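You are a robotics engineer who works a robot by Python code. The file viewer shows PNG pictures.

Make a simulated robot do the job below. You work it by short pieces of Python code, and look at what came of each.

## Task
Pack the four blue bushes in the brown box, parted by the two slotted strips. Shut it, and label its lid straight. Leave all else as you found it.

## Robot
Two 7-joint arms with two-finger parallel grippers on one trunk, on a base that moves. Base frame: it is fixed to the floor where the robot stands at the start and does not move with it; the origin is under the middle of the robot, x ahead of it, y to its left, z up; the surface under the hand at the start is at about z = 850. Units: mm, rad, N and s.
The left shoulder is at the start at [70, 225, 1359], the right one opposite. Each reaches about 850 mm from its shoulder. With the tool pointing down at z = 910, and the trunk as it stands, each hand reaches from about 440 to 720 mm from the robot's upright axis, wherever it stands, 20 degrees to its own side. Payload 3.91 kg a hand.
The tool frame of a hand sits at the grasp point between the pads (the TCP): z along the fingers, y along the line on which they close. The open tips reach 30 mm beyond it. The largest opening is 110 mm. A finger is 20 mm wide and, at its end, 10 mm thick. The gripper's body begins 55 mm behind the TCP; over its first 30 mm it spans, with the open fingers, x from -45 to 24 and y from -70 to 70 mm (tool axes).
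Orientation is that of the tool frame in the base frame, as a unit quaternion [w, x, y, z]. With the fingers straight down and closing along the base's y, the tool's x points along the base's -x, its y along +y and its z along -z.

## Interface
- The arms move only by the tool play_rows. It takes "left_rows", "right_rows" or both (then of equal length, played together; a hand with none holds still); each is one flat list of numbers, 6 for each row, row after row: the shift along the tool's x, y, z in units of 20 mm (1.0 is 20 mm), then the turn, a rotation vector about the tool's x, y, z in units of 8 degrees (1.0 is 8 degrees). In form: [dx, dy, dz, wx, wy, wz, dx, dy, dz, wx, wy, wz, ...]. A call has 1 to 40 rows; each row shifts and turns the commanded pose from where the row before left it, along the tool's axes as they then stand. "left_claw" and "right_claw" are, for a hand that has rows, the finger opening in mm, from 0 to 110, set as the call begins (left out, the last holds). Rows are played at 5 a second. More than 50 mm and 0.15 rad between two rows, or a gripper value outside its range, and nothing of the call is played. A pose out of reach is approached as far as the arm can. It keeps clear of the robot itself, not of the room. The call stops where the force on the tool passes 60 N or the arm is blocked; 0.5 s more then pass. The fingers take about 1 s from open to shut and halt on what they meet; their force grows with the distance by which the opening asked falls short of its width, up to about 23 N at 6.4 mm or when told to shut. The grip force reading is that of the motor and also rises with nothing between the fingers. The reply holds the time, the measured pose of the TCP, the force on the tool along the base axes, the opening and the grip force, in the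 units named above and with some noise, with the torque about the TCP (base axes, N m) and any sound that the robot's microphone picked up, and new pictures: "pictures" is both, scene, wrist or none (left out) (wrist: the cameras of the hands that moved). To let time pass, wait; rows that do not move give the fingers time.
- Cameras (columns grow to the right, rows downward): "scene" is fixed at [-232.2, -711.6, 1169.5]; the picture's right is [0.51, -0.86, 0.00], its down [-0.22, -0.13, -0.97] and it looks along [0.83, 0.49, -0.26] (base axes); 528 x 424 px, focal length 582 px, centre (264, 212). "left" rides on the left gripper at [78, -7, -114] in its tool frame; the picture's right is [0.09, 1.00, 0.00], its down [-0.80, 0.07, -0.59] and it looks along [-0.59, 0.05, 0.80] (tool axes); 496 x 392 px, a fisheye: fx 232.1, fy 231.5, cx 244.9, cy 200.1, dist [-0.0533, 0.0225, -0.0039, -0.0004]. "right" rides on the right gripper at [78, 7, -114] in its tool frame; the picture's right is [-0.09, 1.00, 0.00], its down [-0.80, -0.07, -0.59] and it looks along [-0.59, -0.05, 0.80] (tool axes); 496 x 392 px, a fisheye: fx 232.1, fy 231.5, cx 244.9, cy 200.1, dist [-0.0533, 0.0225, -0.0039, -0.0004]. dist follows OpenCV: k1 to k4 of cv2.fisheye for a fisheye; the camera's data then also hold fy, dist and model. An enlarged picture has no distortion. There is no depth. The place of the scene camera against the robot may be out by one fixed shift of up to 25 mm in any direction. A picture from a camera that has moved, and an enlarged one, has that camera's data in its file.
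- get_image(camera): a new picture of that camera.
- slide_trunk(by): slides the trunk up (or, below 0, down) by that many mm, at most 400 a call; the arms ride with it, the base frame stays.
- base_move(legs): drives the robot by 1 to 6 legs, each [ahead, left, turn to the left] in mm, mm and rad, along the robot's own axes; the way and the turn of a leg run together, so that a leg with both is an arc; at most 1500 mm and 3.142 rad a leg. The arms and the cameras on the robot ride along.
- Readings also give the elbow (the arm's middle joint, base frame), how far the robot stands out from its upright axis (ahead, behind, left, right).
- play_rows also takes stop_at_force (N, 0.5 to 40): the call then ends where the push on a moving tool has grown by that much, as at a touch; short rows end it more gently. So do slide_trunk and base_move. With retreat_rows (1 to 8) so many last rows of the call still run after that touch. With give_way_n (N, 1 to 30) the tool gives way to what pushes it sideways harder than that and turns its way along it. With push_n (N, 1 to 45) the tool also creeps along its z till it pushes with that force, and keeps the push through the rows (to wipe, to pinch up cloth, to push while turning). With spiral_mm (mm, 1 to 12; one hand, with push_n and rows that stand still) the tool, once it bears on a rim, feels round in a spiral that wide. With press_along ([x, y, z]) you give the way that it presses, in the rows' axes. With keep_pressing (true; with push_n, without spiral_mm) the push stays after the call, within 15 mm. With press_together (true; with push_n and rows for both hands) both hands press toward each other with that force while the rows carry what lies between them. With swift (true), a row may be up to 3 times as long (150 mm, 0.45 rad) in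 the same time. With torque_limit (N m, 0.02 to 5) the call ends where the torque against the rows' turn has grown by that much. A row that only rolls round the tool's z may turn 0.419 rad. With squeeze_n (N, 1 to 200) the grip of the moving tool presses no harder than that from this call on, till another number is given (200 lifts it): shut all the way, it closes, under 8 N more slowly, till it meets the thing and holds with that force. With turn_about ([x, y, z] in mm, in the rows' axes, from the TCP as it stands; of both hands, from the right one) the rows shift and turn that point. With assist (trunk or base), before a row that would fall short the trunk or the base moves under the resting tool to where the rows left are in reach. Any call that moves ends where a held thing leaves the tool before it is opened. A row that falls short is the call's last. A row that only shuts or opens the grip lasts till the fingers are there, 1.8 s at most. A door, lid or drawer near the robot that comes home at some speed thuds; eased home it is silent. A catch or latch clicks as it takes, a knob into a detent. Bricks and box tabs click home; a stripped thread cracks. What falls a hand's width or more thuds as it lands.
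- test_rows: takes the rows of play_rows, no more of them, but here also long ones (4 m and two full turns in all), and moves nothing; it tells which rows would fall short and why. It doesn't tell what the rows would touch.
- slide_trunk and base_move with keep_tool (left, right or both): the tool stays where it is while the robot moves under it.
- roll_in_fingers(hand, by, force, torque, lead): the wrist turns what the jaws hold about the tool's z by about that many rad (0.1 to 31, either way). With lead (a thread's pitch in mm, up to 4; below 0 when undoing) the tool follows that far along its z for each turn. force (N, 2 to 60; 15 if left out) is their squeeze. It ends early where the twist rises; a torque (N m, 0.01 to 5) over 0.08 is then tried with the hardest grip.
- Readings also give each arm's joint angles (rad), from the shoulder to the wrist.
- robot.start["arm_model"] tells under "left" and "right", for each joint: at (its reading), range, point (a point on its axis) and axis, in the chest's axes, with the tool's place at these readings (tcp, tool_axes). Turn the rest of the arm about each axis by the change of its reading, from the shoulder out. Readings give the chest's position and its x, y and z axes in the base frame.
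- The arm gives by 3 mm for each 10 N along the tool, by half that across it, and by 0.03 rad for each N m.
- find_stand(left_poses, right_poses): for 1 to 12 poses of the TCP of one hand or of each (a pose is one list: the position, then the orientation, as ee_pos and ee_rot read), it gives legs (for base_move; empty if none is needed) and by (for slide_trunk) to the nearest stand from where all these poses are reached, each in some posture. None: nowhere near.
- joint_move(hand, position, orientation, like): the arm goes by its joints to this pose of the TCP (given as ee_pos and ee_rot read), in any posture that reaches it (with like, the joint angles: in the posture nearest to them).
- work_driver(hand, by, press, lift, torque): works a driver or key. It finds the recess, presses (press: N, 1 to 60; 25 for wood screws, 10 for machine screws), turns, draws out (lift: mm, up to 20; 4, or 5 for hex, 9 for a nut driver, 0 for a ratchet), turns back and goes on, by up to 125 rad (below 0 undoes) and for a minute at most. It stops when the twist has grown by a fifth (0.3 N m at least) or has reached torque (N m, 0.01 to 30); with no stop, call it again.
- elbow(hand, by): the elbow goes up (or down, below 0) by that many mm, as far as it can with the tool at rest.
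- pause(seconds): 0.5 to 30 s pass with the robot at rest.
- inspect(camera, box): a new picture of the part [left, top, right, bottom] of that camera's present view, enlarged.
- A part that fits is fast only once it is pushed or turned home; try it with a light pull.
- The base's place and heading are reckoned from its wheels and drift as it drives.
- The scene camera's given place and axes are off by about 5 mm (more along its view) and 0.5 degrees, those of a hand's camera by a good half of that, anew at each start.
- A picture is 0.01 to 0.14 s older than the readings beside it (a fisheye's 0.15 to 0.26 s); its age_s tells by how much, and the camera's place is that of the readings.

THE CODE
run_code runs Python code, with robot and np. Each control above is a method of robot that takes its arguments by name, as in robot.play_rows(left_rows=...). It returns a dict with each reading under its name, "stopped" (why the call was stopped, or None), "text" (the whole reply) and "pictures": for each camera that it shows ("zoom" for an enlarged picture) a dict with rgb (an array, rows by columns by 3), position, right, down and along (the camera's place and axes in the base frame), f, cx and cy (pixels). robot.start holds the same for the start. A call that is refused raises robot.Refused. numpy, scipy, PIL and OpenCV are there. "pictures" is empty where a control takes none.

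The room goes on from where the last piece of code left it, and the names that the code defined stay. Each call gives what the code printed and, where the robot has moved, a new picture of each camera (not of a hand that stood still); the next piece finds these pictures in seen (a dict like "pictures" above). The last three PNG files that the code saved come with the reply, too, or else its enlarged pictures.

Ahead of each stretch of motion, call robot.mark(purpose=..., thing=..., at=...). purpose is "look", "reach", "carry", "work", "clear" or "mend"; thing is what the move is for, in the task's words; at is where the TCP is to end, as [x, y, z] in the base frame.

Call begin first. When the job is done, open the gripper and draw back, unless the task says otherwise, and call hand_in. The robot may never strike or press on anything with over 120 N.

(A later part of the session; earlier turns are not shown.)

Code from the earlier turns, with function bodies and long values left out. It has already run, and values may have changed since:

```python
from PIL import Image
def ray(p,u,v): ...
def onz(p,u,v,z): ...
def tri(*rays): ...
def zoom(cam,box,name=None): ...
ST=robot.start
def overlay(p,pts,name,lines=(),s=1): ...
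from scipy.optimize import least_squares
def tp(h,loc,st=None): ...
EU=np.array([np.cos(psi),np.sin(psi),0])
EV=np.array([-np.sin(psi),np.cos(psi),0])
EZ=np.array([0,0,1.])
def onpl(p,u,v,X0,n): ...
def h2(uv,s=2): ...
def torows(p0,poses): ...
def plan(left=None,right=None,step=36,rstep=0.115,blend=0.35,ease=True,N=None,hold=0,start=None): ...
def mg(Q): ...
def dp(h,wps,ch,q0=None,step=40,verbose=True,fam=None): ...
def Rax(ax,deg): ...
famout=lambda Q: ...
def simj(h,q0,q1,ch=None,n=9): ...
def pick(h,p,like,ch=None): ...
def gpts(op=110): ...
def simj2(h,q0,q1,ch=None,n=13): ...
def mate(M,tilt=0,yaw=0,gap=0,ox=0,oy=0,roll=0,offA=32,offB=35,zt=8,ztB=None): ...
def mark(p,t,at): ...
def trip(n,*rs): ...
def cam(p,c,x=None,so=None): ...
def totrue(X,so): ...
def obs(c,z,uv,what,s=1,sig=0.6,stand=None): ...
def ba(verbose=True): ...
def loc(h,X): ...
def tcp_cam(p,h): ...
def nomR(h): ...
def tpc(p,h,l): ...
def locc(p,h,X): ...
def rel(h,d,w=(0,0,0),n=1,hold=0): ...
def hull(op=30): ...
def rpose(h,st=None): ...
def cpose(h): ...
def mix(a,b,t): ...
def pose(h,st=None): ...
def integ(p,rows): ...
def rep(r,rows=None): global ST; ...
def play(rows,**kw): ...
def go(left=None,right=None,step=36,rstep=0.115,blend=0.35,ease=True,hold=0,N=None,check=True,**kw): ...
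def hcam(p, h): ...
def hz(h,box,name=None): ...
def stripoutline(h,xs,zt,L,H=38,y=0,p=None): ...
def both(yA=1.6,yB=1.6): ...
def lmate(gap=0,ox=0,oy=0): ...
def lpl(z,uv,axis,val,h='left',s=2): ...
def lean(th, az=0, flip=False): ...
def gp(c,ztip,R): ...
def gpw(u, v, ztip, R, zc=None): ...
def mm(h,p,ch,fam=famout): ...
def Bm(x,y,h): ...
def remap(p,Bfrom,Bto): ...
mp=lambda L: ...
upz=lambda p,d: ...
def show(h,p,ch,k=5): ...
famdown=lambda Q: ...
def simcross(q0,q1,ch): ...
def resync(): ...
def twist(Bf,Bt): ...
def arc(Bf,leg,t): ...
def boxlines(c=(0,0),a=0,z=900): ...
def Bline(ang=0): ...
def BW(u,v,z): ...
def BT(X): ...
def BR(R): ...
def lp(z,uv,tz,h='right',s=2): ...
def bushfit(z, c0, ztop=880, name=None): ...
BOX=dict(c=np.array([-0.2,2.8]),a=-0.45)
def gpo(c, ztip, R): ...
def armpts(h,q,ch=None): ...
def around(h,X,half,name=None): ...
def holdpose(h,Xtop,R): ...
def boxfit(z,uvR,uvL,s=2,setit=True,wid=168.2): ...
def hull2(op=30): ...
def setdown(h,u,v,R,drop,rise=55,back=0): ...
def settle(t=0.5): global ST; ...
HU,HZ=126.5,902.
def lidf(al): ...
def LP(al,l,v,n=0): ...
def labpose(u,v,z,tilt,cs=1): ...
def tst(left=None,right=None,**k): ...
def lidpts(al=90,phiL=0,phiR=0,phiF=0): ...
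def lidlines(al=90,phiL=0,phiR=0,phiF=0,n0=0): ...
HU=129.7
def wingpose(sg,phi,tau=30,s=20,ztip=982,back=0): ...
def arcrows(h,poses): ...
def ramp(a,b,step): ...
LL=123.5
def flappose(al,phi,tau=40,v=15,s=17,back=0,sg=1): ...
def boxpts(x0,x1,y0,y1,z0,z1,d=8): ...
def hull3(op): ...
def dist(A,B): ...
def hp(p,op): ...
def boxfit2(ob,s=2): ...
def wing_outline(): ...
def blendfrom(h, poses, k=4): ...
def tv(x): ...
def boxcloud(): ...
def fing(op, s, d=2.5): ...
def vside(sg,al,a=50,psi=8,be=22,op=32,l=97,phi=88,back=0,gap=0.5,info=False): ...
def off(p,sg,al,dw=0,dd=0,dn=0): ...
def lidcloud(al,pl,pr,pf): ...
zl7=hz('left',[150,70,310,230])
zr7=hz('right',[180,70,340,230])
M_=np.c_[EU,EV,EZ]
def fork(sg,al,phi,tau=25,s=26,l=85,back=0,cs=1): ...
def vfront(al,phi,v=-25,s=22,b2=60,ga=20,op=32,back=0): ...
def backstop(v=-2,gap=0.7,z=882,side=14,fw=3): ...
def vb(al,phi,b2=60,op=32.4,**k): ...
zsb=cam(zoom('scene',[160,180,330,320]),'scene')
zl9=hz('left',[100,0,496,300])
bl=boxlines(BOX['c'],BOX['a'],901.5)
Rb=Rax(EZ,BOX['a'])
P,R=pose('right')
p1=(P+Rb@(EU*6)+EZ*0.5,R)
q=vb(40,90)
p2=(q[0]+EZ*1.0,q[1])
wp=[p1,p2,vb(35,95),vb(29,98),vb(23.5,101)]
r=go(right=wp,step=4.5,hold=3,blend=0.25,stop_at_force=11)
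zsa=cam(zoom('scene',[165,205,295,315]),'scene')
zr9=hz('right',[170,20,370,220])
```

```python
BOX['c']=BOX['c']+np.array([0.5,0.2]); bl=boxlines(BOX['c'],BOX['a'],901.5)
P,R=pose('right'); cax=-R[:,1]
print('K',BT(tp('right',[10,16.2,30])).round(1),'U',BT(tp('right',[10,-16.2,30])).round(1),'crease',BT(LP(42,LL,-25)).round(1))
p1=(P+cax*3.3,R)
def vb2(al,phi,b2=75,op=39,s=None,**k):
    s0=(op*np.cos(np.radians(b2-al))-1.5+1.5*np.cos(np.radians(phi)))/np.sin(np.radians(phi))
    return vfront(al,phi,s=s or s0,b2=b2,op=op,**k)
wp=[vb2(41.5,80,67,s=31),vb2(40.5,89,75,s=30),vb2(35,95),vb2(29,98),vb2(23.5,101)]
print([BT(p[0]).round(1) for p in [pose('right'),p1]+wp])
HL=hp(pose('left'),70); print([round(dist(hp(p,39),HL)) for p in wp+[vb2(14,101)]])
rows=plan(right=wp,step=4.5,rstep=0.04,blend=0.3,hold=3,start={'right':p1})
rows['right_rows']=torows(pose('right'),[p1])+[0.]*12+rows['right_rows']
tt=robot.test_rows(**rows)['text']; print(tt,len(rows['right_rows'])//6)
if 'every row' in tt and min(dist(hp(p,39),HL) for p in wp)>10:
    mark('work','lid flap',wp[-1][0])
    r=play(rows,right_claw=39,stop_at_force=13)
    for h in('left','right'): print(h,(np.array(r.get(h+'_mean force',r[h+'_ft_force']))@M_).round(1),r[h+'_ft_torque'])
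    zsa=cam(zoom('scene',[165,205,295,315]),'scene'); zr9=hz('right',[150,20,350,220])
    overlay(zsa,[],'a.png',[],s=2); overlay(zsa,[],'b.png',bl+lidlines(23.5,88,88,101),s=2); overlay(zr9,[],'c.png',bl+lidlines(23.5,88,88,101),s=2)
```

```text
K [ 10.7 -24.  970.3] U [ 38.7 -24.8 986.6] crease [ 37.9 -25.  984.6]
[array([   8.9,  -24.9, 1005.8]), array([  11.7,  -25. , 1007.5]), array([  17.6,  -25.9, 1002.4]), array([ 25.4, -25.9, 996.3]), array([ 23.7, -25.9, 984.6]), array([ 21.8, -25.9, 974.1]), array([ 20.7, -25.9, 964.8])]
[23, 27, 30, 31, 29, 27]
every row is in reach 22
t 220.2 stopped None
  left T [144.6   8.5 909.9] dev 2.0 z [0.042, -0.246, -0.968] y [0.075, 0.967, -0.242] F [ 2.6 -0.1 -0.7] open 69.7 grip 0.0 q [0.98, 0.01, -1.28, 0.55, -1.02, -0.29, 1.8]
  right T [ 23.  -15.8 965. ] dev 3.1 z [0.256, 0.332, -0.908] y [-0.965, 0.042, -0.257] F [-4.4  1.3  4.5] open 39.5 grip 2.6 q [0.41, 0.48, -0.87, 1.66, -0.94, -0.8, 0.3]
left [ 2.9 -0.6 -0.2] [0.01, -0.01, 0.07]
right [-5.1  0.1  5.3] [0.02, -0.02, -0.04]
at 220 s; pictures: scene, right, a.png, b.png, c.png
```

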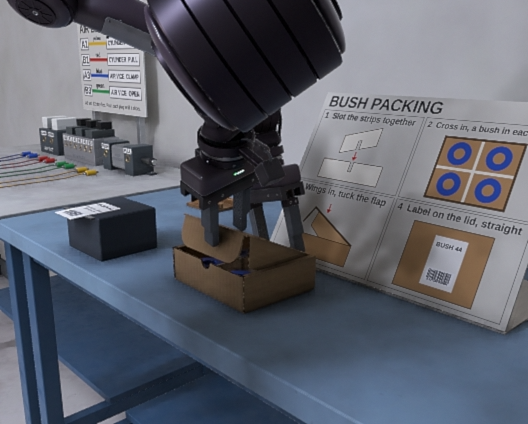

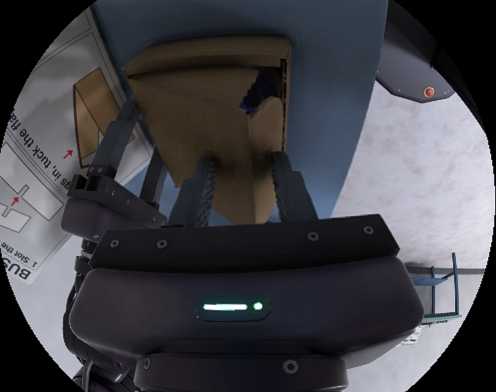

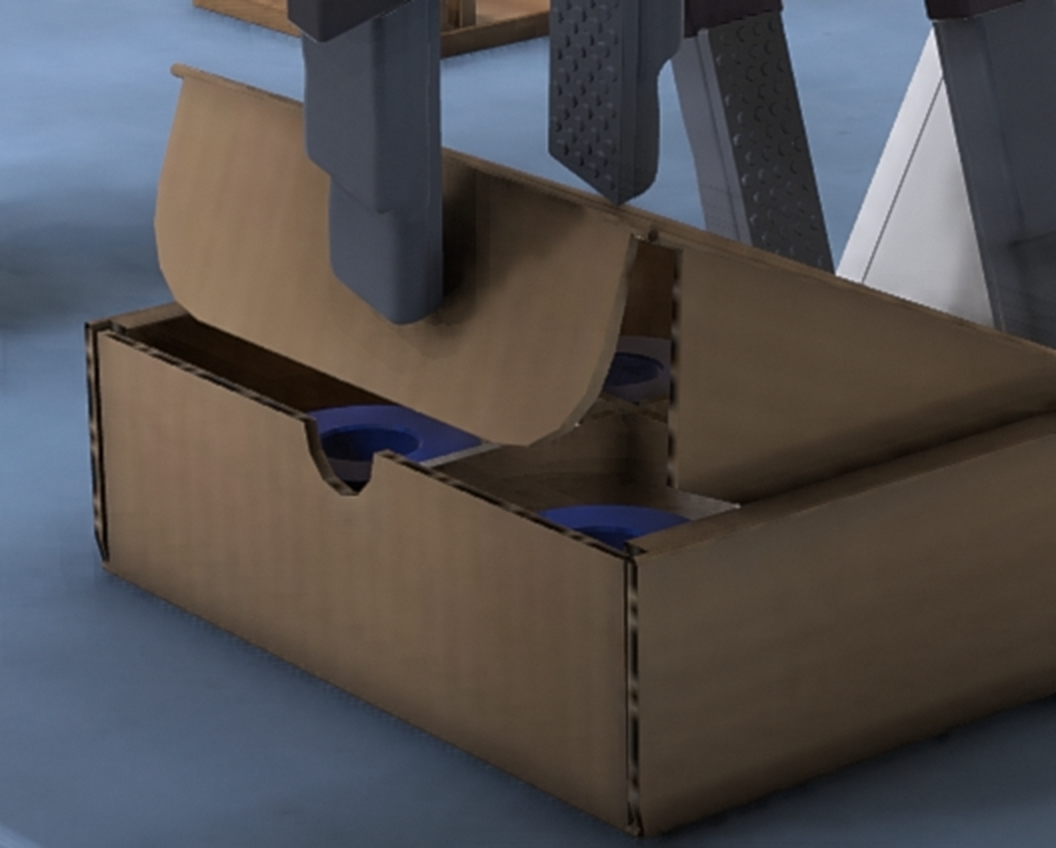

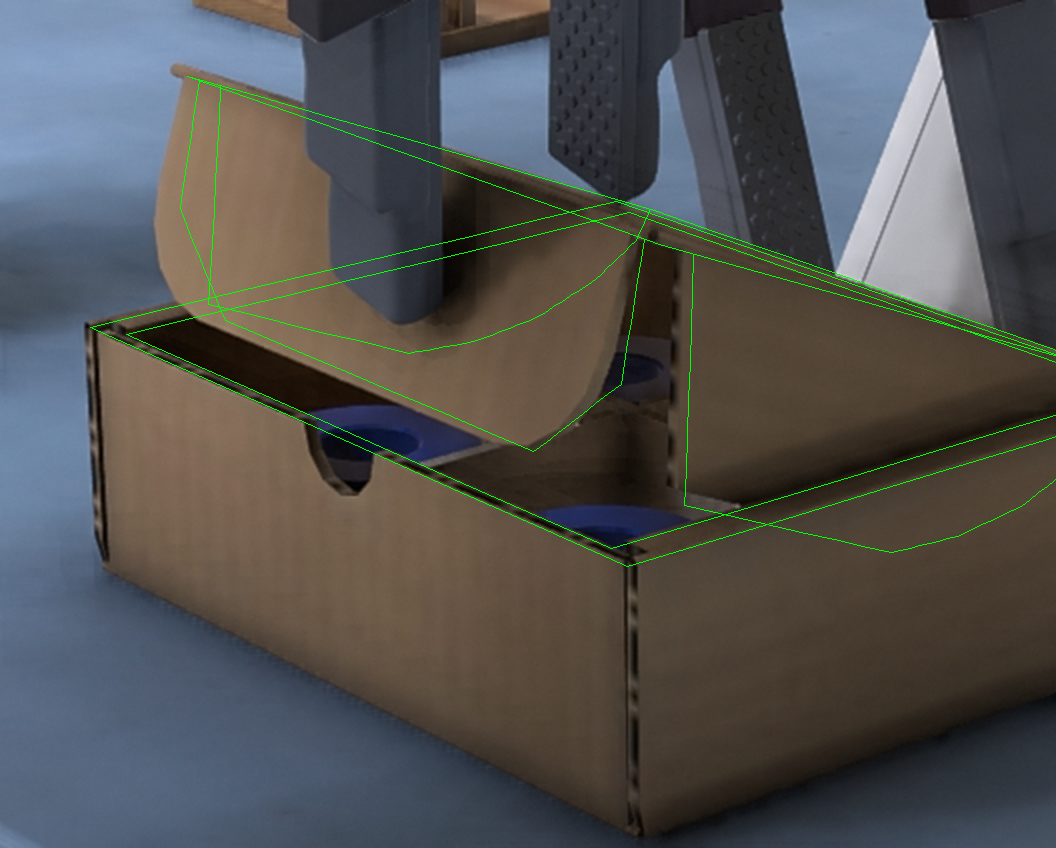

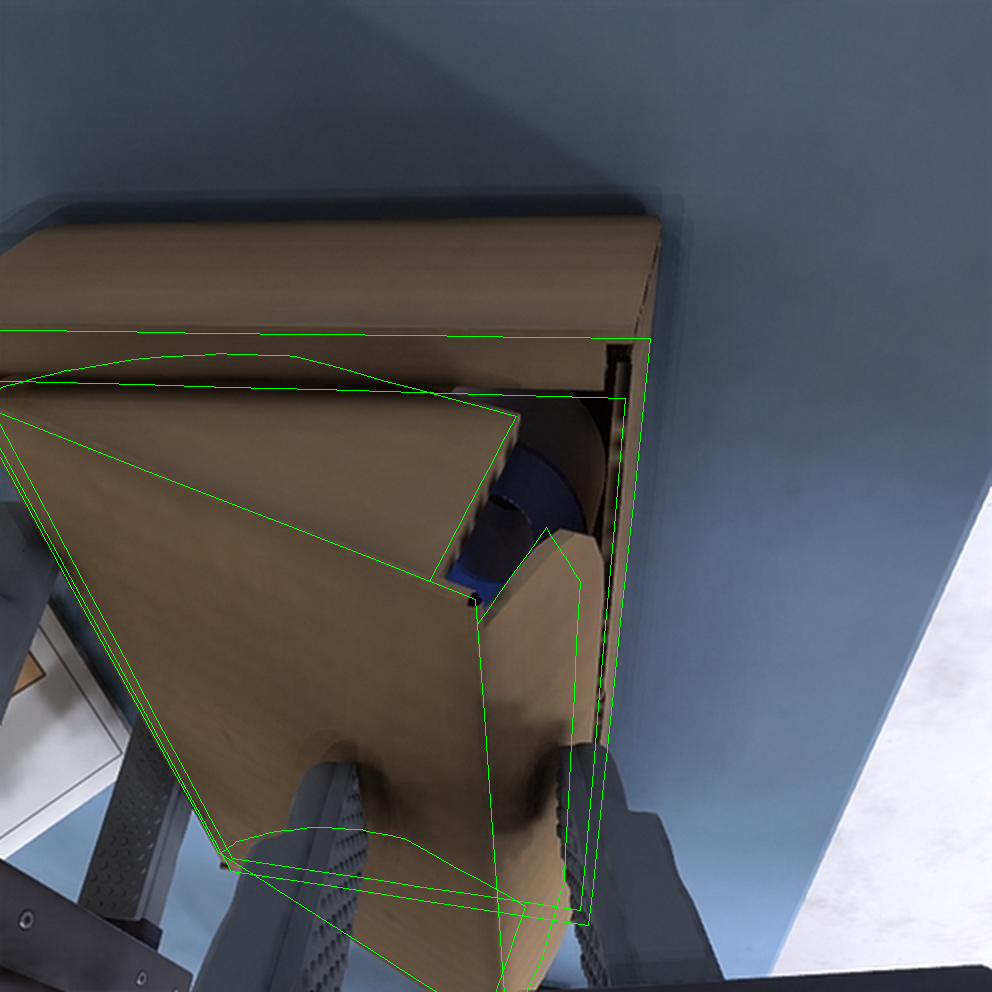

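```python
zra=hz('right',[240,70,310,180]); zsa=cam(zoom('scene',[190,235,255,288]),'scene')
print(BT(zra['position']).round(1), zra['rgb'].shape)
L1_=[[BW(u,v,901.5) for v in(-80,60)] for u in(0,3,6,9)]
L2_=[[BW(u,-50,z) for z in (905,912)] for u in(0,3,6,9)]+[[BW(0,-50,z),BW(9,-50,z)] for z in (905,912)]
overlay(zra,[],'a.png',[],s=2); overlay(zra,[],'b.png',L1_+L2_,s=2); overlay(zsa,[],'c.png',L1_+L2_,s=2)
```

```text
[  -7.8 -137.3 1041.6] (496, 496, 3)
at 220 s; pictures: a.png, b.png, c.png
```

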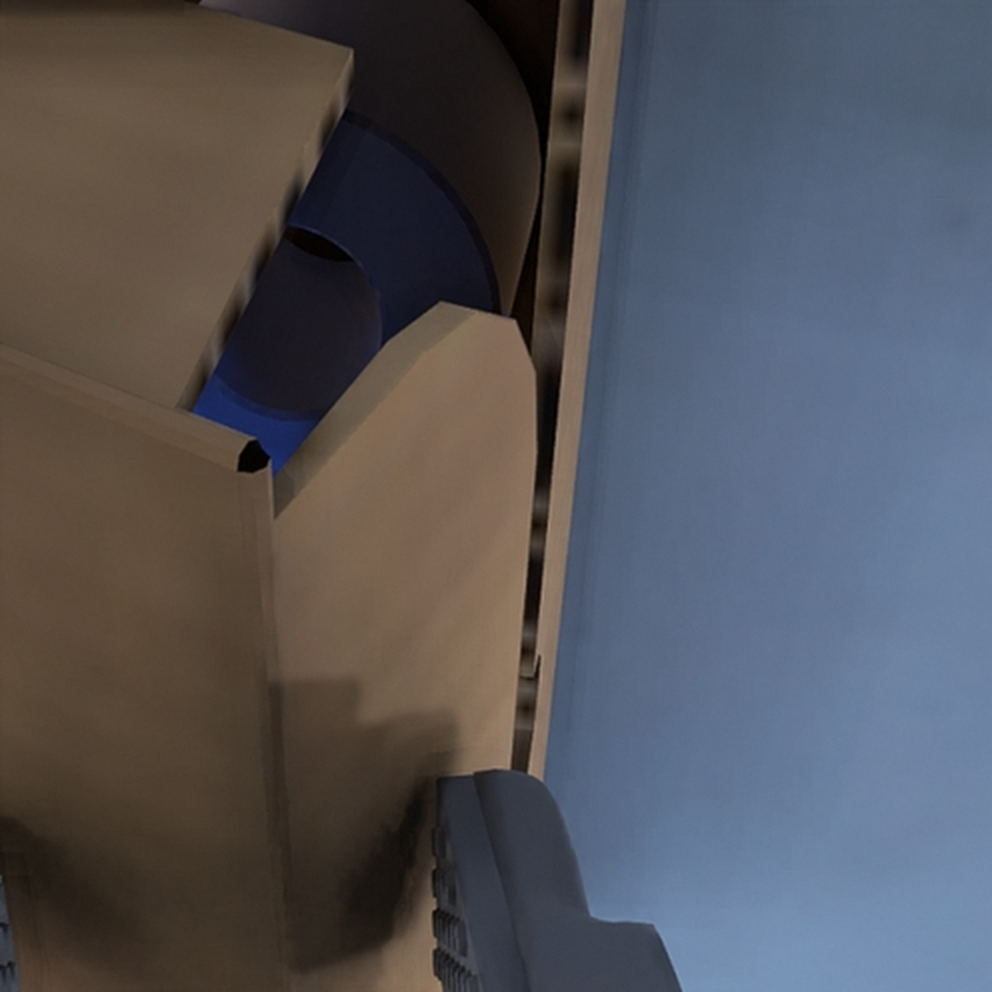

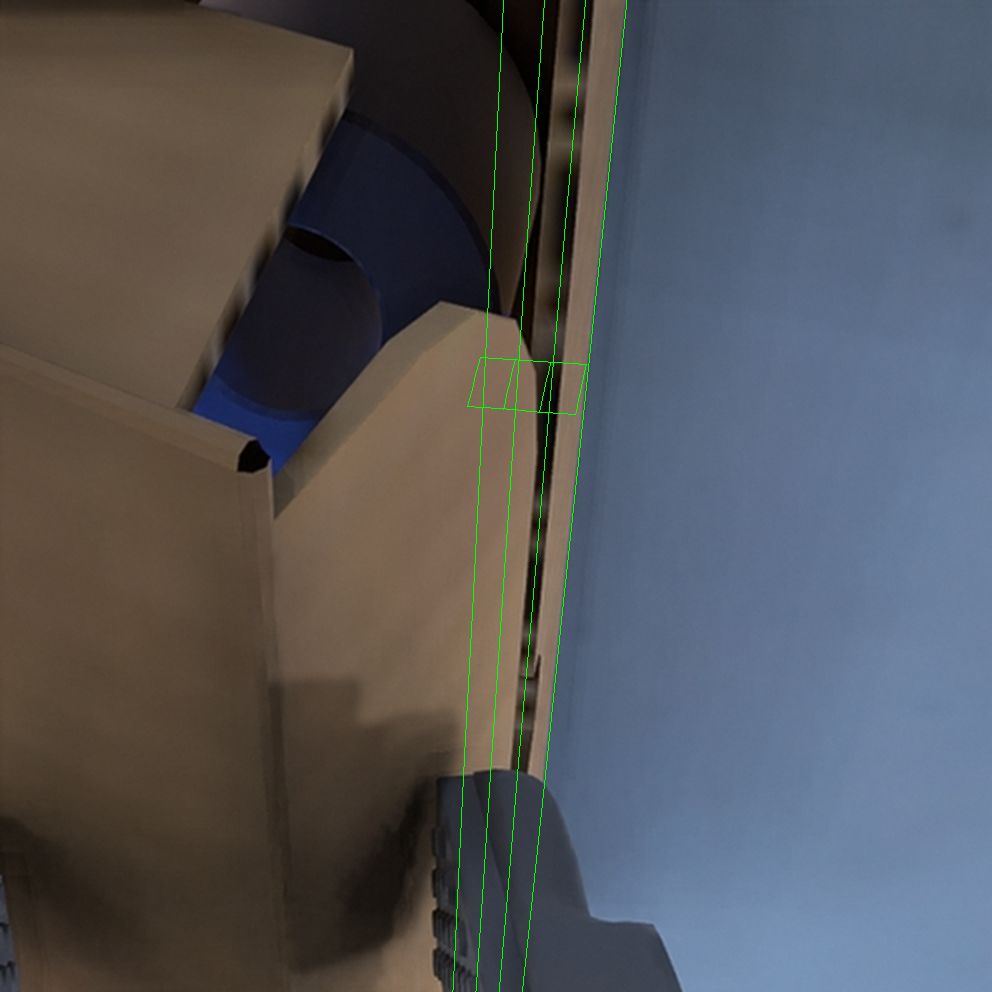

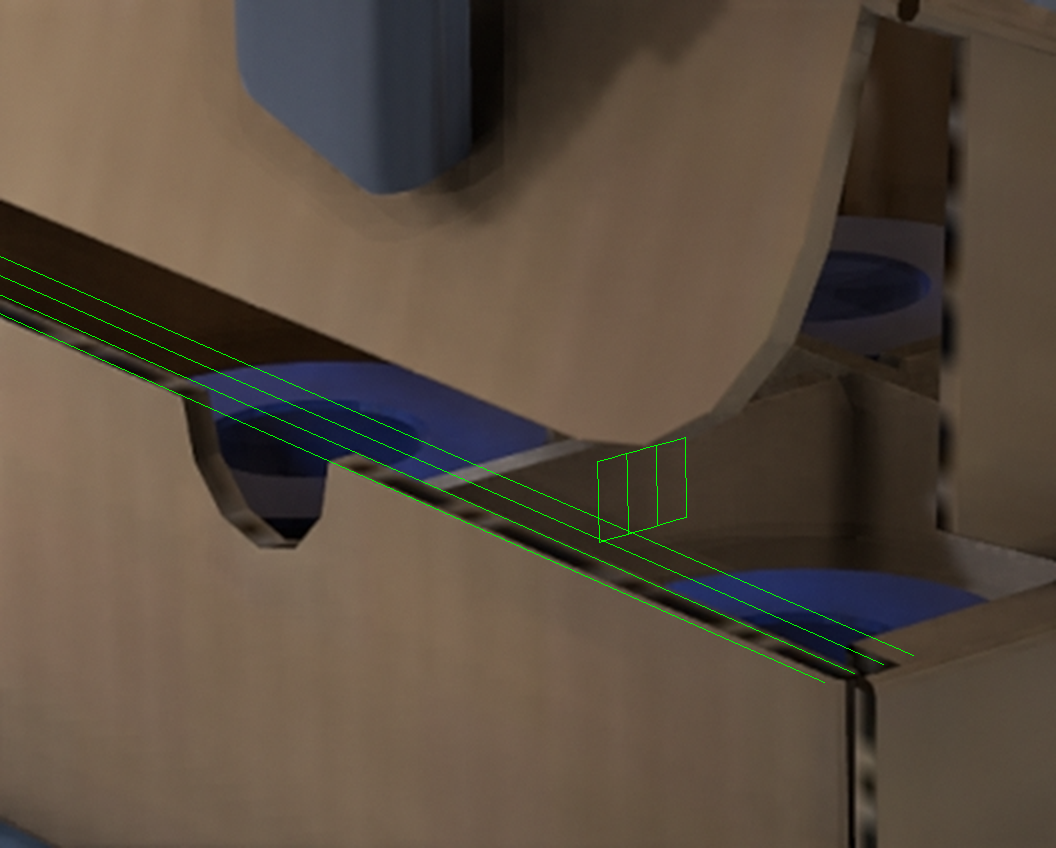

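```python
def circ(z,pts,zz,r=None):
    Q_=np.array([BT(onz(z,*h2(p),zz))[:2] for p in pts])
    f=lambda x:np.linalg.norm(Q_-x[:2],axis=1)-(r or x[2])
    q=least_squares(f,np.r_[Q_.mean(0)-[12,12],22.]); return q.x.round(1),np.abs(q.fun).max().round(1)
print('L',circ(zsb,[(270,478),(310,472),(350,474),(385,485),(397,500)],884,22))
print('R',circ(zsb,[(447,558),(470,552),(500,551),(530,554),(557,563)],884,22))
print('L7',circ(zl7,[(63,385),(100,345),(150,333),(210,345),(255,385),(235,448),(185,464),(120,450),(78,420)],882.5))
print('R7',circ(zr7,[(718,400),(760,348),(830,333),(890,343),(922,385),(890,438),(820,460),(750,450)],882.5))
print('wall L7',[BT(onz(zl7,*h2(p),901.5)).round(1) for p in((5,472),(110,548))],'wall R7',[BT(onz(zr7,*h2(p),901.5)).round(1) for p in((985,458),(850,552))])
```

```text
L (array([28.2, 33.4, 22. ]), np.float64(0.9))
R (array([ 26.9, -39.2,  22. ]), np.float64(1.2))
L7 (array([27.6, 34.9, 21.5]), np.float64(0.9))
R7 (array([ 23.3, -35.7,  21.8]), np.float64(0.9))
wall L7 [array([ -0.8,  52.2, 901.5]), array([ -3.1,  19. , 901.5])] wall R7 [array([ -4.4, -54.7, 901.5]), array([ -2.6, -13.2, 901.5])]
at 220 s; pictures: none, as the robot has not moved
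```

```python
BOX['c']=BOX['c']+np.array([2.1,-0.1]); BOX['a']=-2.0; bl=boxlines(BOX['c'],BOX['a'],901.5); Rb=Rax(EZ,BOX['a'])
wp=[vb2(23,102),vb2(21,102),vb2(18,101.5),vb2(15.5,100.5)]
print([BT(p[0]).round(1) for p in [pose('right')]+wp])
mark('work','lid flap',wp[-1][0])
r=go(right=wp,step=2.8,rstep=0.04,hold=3,stop_at_force=7)
for h in('left','right'): print(h,(np.array(r.get(h+'_mean force',r[h+'_ft_force']))@M_).round(1),r[h+'_ft_torque'])
zsa=cam(zoom('scene',[165,205,295,315]),'scene'); zr9=hz('right',[200,40,340,180])
overlay(zsa,[],'a.png',[],s=2); overlay(zr9,[],'c.png',bl+lidlines(15.5,88,88,100.5),s=2)
```

```text
[array([ 17.6, -25.5, 965. ]), array([ 20.9, -25.9, 963.8]), array([ 20.2, -25.9, 960.8]), array([ 19.2, -25.9, 956.2]), array([ 18.3, -25.9, 952.5])]
t 222.6 stopped None
  left T [144.7   8.6 910. ] dev 2.0 z [0.043, -0.246, -0.968] y [0.074, 0.967, -0.242] F [ 3.8 -0.   0.3] open 69.6 grip 0.1 q [0.98, 0.01, -1.28, 0.55, -1.02, -0.29, 1.8]
  right T [ 23.4 -15.9 952.9] dev 1.9 z [0.254, 0.333, -0.908] y [-0.966, 0.033, -0.258] F [-6.2  0.1  4.1] open 39.5 grip 2.5 q [0.41, 0.48, -0.9, 1.63, -0.89, -0.78, 0.26]
left [ 4.   0.2 -0.2] [-0.05, -0.04, 0.1]
right [-6.5 -0.2  5.6] [-0.05, -0.01, -0.04]
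at 223 s; pictures: scene, right, a.png, c.png
```

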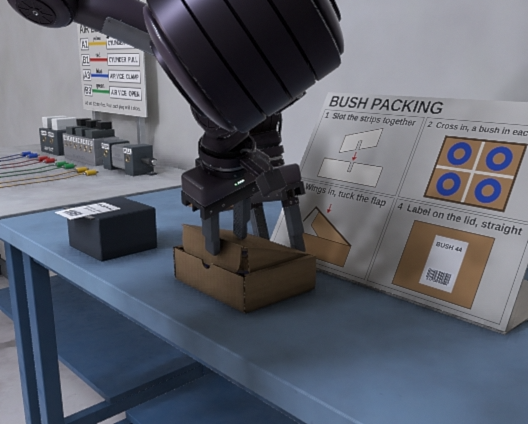

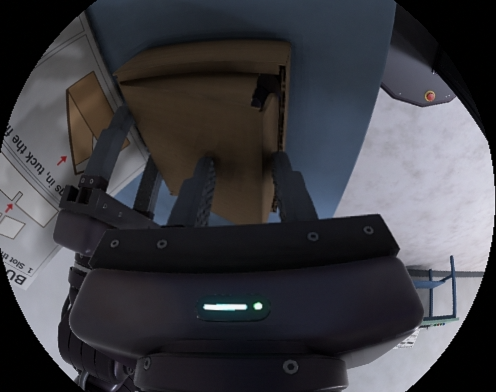

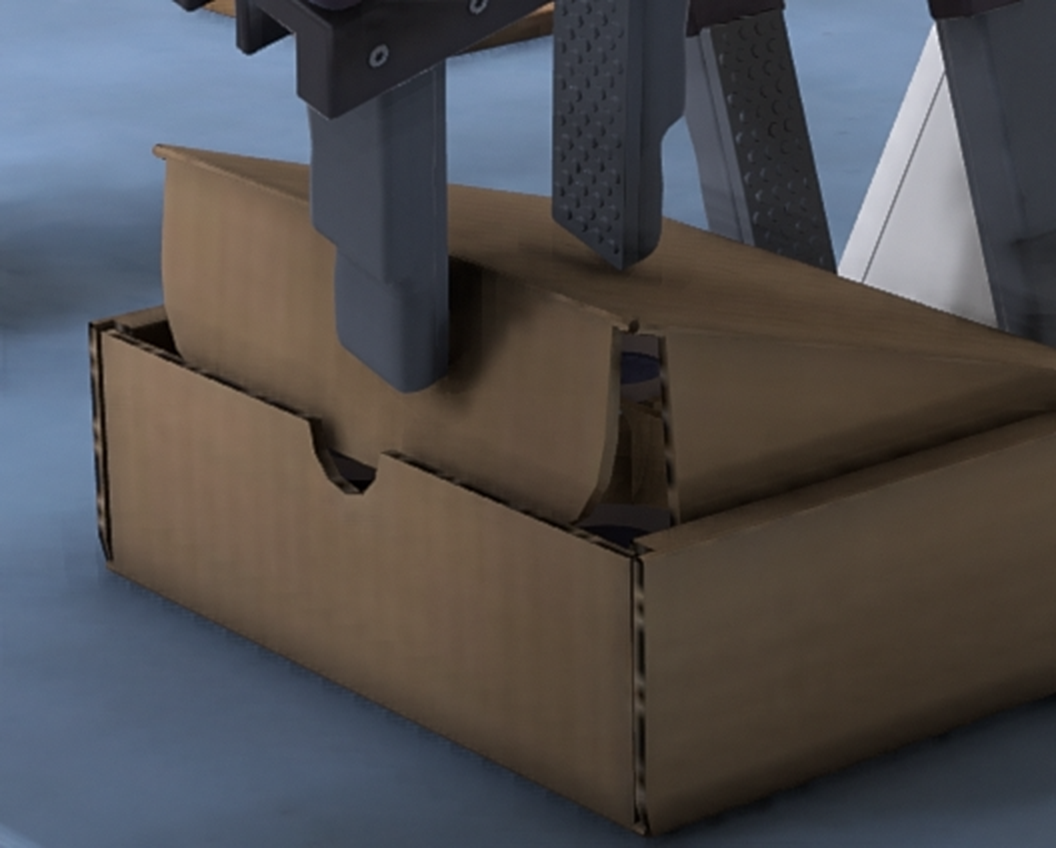

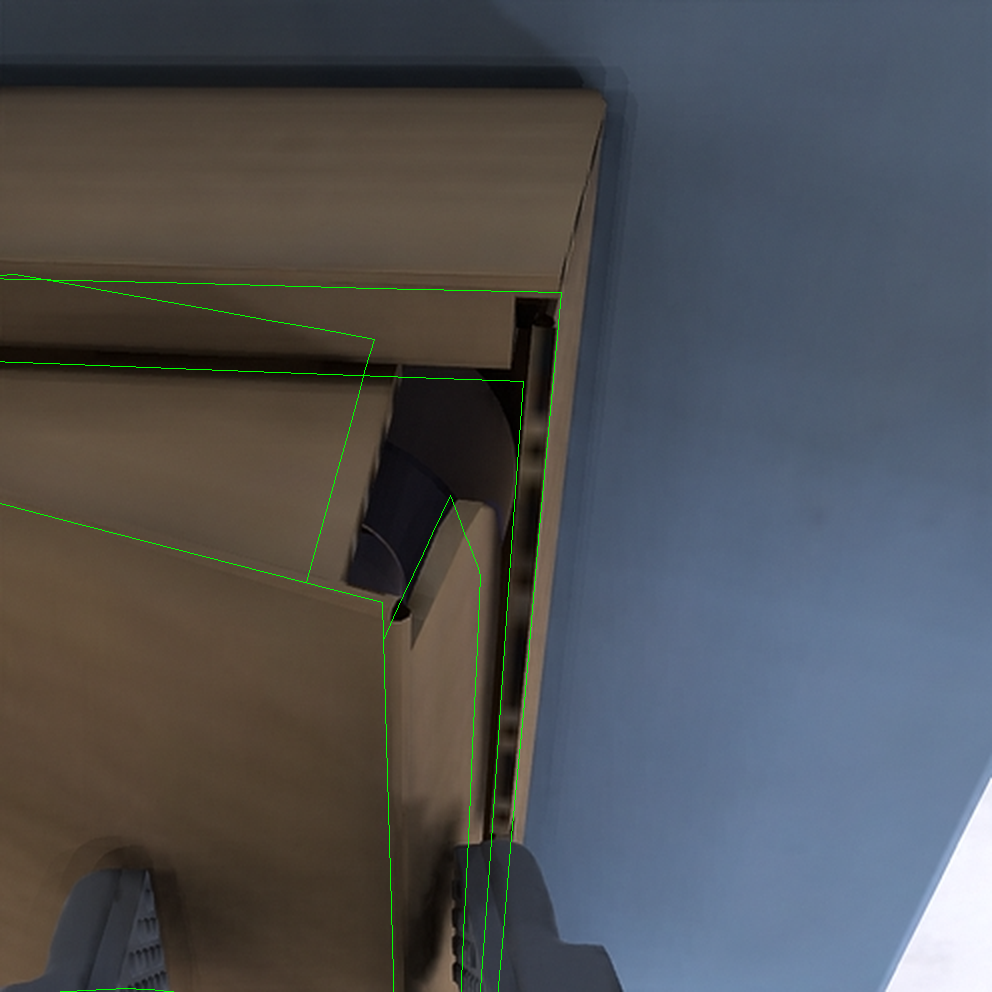

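```python
P,R=pose('right'); U=BT(tp('right',[10,-19.7,30])); print('U',U.round(1),'K',BT(tp('right',[10,19.7,30])).round(1))
p1=(P-EZ*2.8-Rb@EU*1.0,R)
Uz=U[2]+10.3*0.258; g=(P-EZ*(Uz-903.0)-Rb@EU*1.0,R)
print(BT(g[0]).round(1),dist(hp(g,60),hp(pose('left'),70)).round(1))
mark('work','lid',g[0])
r=play({'right_rows':torows(pose('right'),[p1])})
if not r['stopped']:
    r=go(right=[g],step=3.5,ease=False,hold=3,right_claw=60,stop_at_force=10)
for h in('left','right'): print(h,(np.array(r.get(h+'_mean force',r[h+'_ft_force']))@M_).round(1),r[h+'_ft_torque'])
zsa=cam(zoom('scene',[165,205,325,325]),'scene'); zr9=hz('right',[110,10,350,250])
overlay(zsa,[],'a.png',[],s=2); overlay(zr9,[],'c.png',bl,s=2)
```

```text
U [ 45.2 -24.7 927.4] K [  7.1 -24.8 917.3]
[ 17.  -25.6 925.8] 22.3
t 223.0 stopped None
  left T [144.8   8.8 910.1] dev 1.8 z [0.043, -0.246, -0.968] y [0.074, 0.967, -0.242] F [3.4 0.6 0.8] open 69.6 grip 0.1 q [0.98, 0.01, -1.28, 0.55, -1.02, -0.29, 1.8]
  right T [ 22.3 -15.5 950.1] dev 1.1 z [0.253, 0.332, -0.909] y [-0.966, 0.032, -0.257] F [-4.8 -0.1  4.4] open 39.6 grip 3.9 q [0.4, 0.48, -0.9, 1.63, -0.88, -0.78, 0.25]
t 224.7 stopped stopped in row 6 (right hand): the force on the tool changed by as much as was asked; the commanded pose now lies on the row's line, as far along as the tool got
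  right T [ 25.2 -16.6 939.8] dev 14.3 z [0.264, 0.337, -0.904] y [-0.963, 0.036, -0.268] F [ 0.9 -0.3  2.2] open 59.7 grip 0.2 q [0.4, 0.48, -0.92, 1.61, -0.81, -0.76, 0.2]
   ["stopped in row 6 (right hand): the force on the tool changed by as much as was asked; the commanded pose now lies on the row's line, as far along as the tool got"]
left [-0.5  0.2 -0.2] [-0.01, 0.02, -0.01]
right [ 0.9 -0.3  2.2] [0.02, -0.06, 0.02]
at 225 s; pictures: scene, right, a.png, c.png
```

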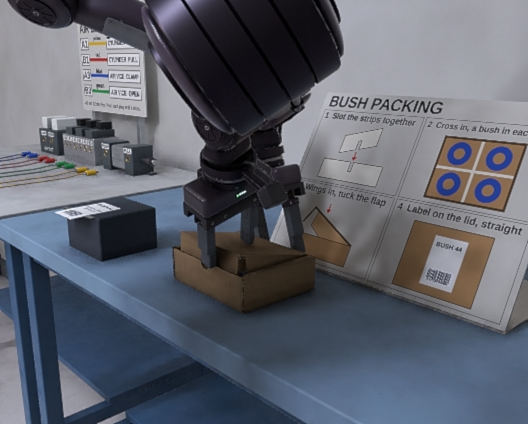

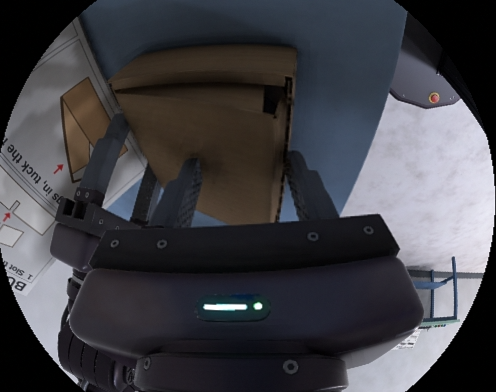

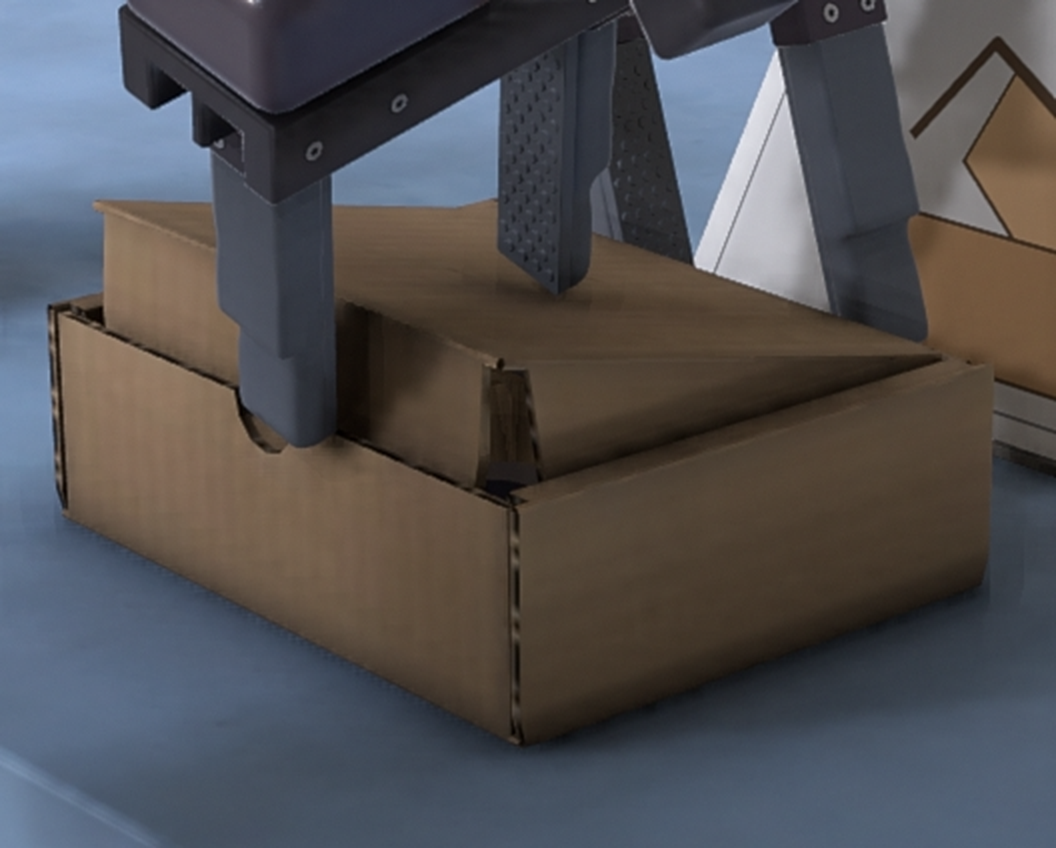

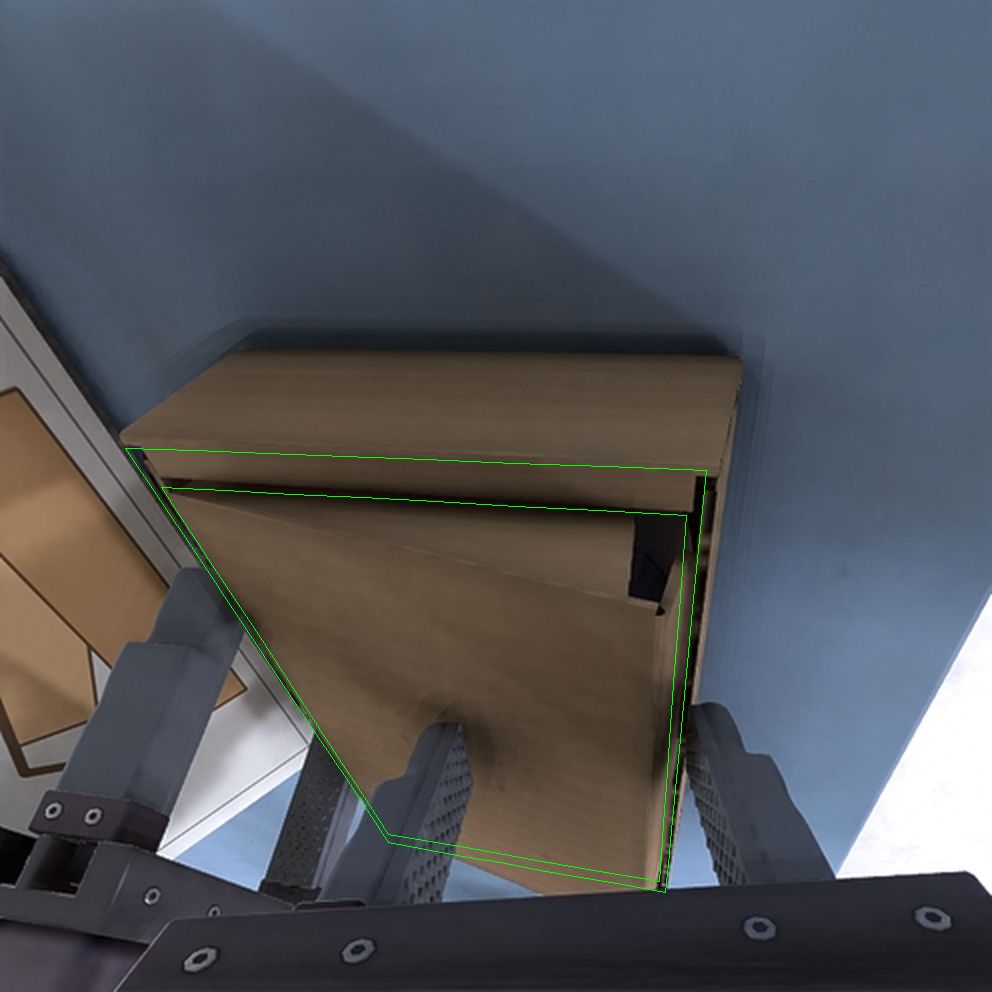

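```python
print('U',BT(tp('right',[10,-30,30])).round(1),'K',BT(tp('right',[10,30,30])).round(1),BT(tp('right',[10,40,30])).round(1))
zra=hz('right',[245,65,320,175]); zsa=cam(zoom('scene',[185,235,260,290]),'scene')
def bright(z,name,g=0.6,s=2):
    im=(255*(z['rgb']/255.)**g).astype(np.uint8); Image.fromarray(im).resize((im.shape[1]*s,im.shape[0]*s),Image.LANCZOS).save(name)
bright(zra,'a.png'); bright(zsa,'b.png')
zl9=hz('left',[60,0,440,260]); overlay(zl9,[],'c.png',bl,s=2)
```

```text
U [ 57.2 -25.3 917.4] K [ -0.6 -25.1 901.3] [-10.2 -25.1 898.6]
at 225 s; pictures: a.png, b.png, c.png
```

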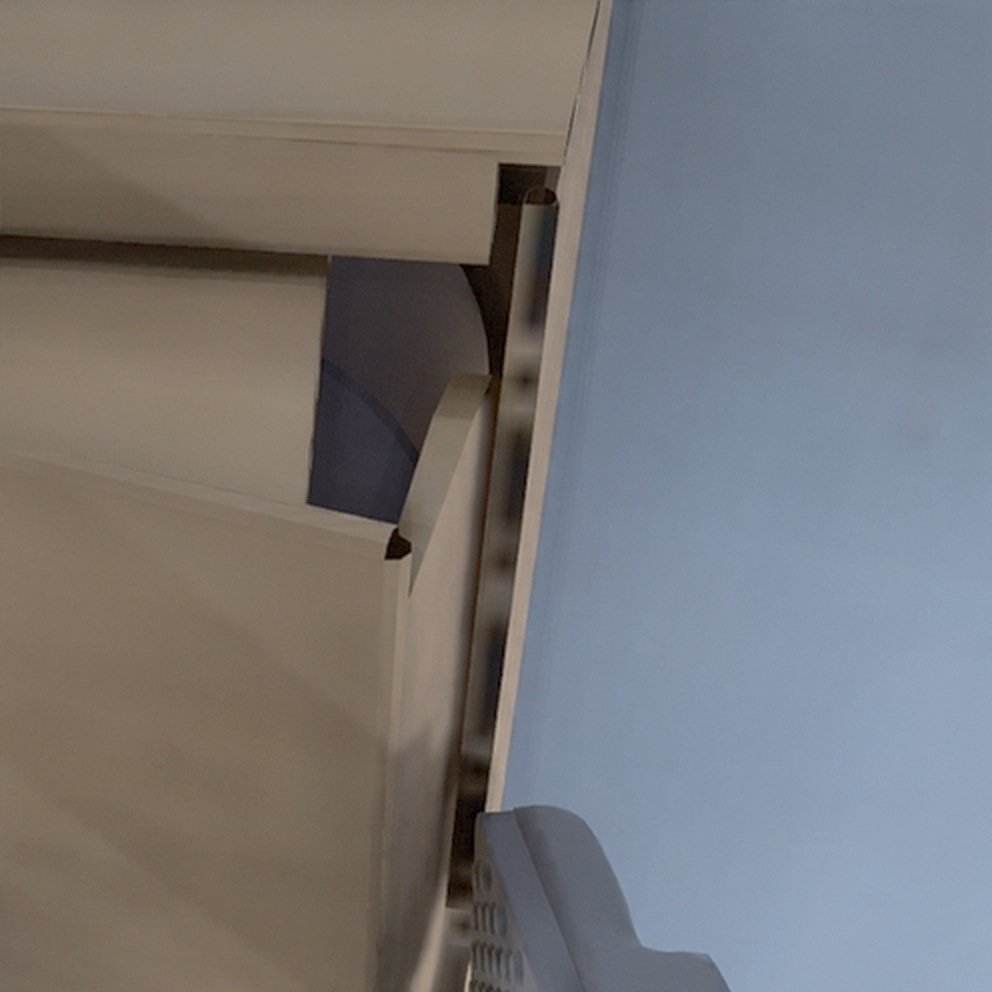

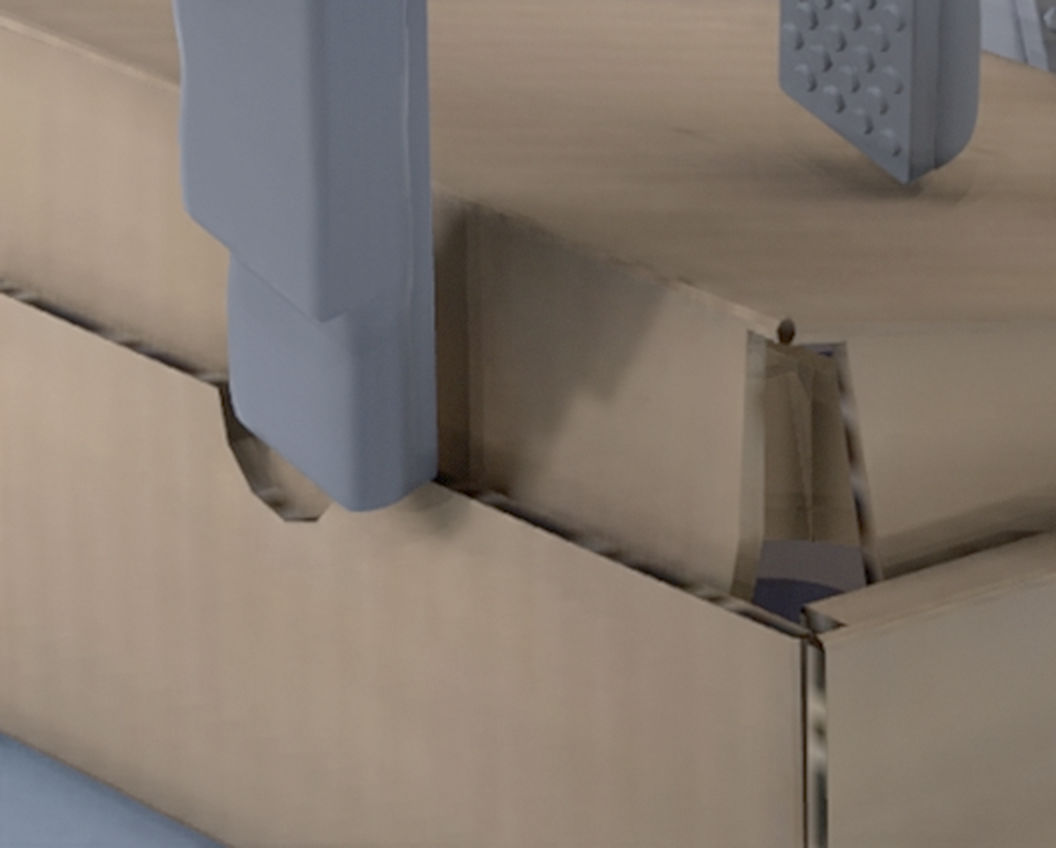

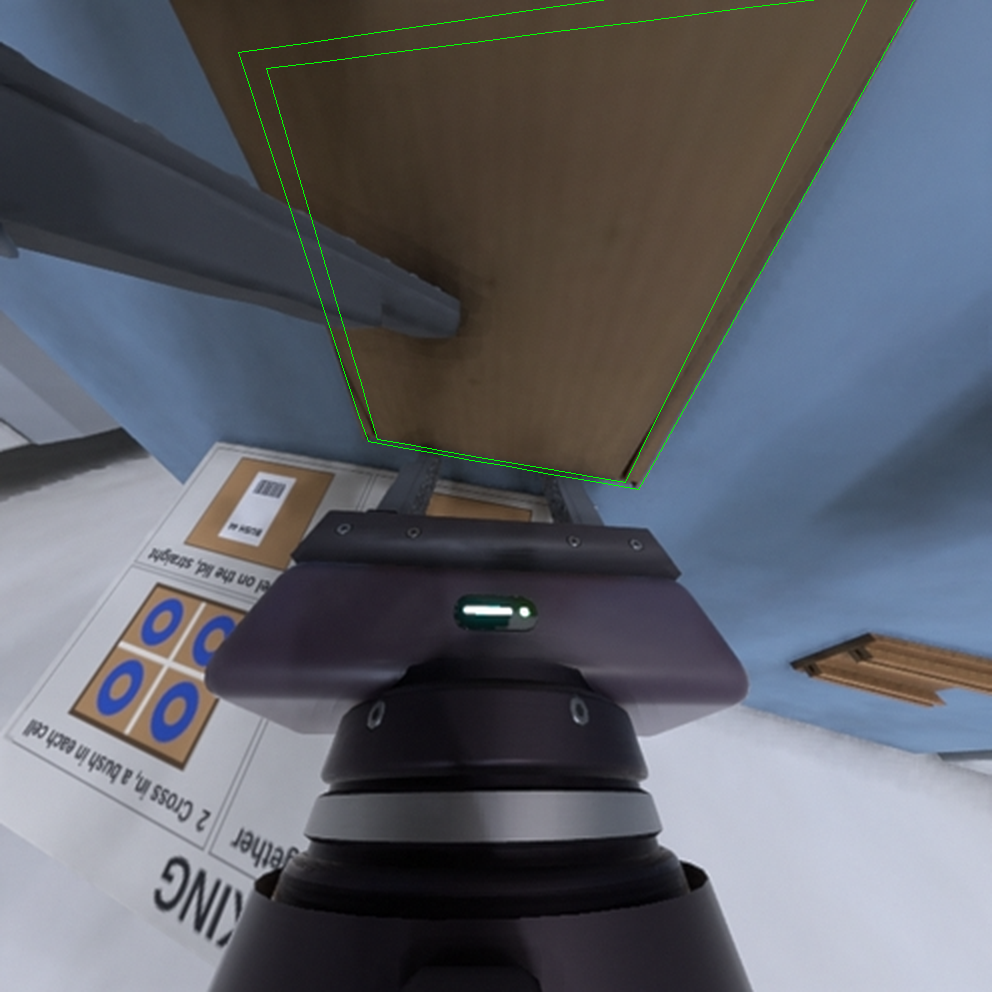

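```python
P,R=pose('right'); Uz=tp('right',[10,-36.5,30])[2]
g=(P-EZ*(Uz-903.0)-Rb@EU*2.0,R)
rows=plan(right=[g],step=3.0,ease=False,hold=3); rows['right_rows']=[0.]*12+rows['right_rows']
mark('work','lid',g[0])
r=play(rows,right_claw=73,stop_at_force=12)
for h in('left','right'): print(h,(np.array(r.get(h+'_mean force',r[h+'_ft_force']))@M_).round(1),r[h+'_ft_torque'])
print('U',BT(tp('right',[10,-36.5,30])).round(1),'K',BT(tp('right',[10,36.5,30])).round(1))
zsa=cam(zoom('scene',[165,205,325,325]),'scene'); zr9=hz('right',[110,10,350,250])
overlay(zsa,[],'a.png',[],s=2); overlay(zr9,[],'c.png',bl,s=2)
```

```text
t 227.4 stopped None
  right T [ 22.9 -16.4 924.2] dev 2.1 z [0.265, 0.336, -0.904] y [-0.963, 0.036, -0.268] F [-2.2 -0.2  4.8] open 72.9 grip 0.1 q [0.39, 0.48, -0.95, 1.57, -0.76, -0.74, 0.16]
left [ 0.1 -0.1  0.2] [0.0, -0.02, 0.01]
right [-1.7 -0.6  4.4] [-0.04, -0.12, 0.01]
U [ 61.2 -25.3 903.5] K [ -9.2 -25.1 883.9]
at 227 s; pictures: scene, right, a.png, c.png
```

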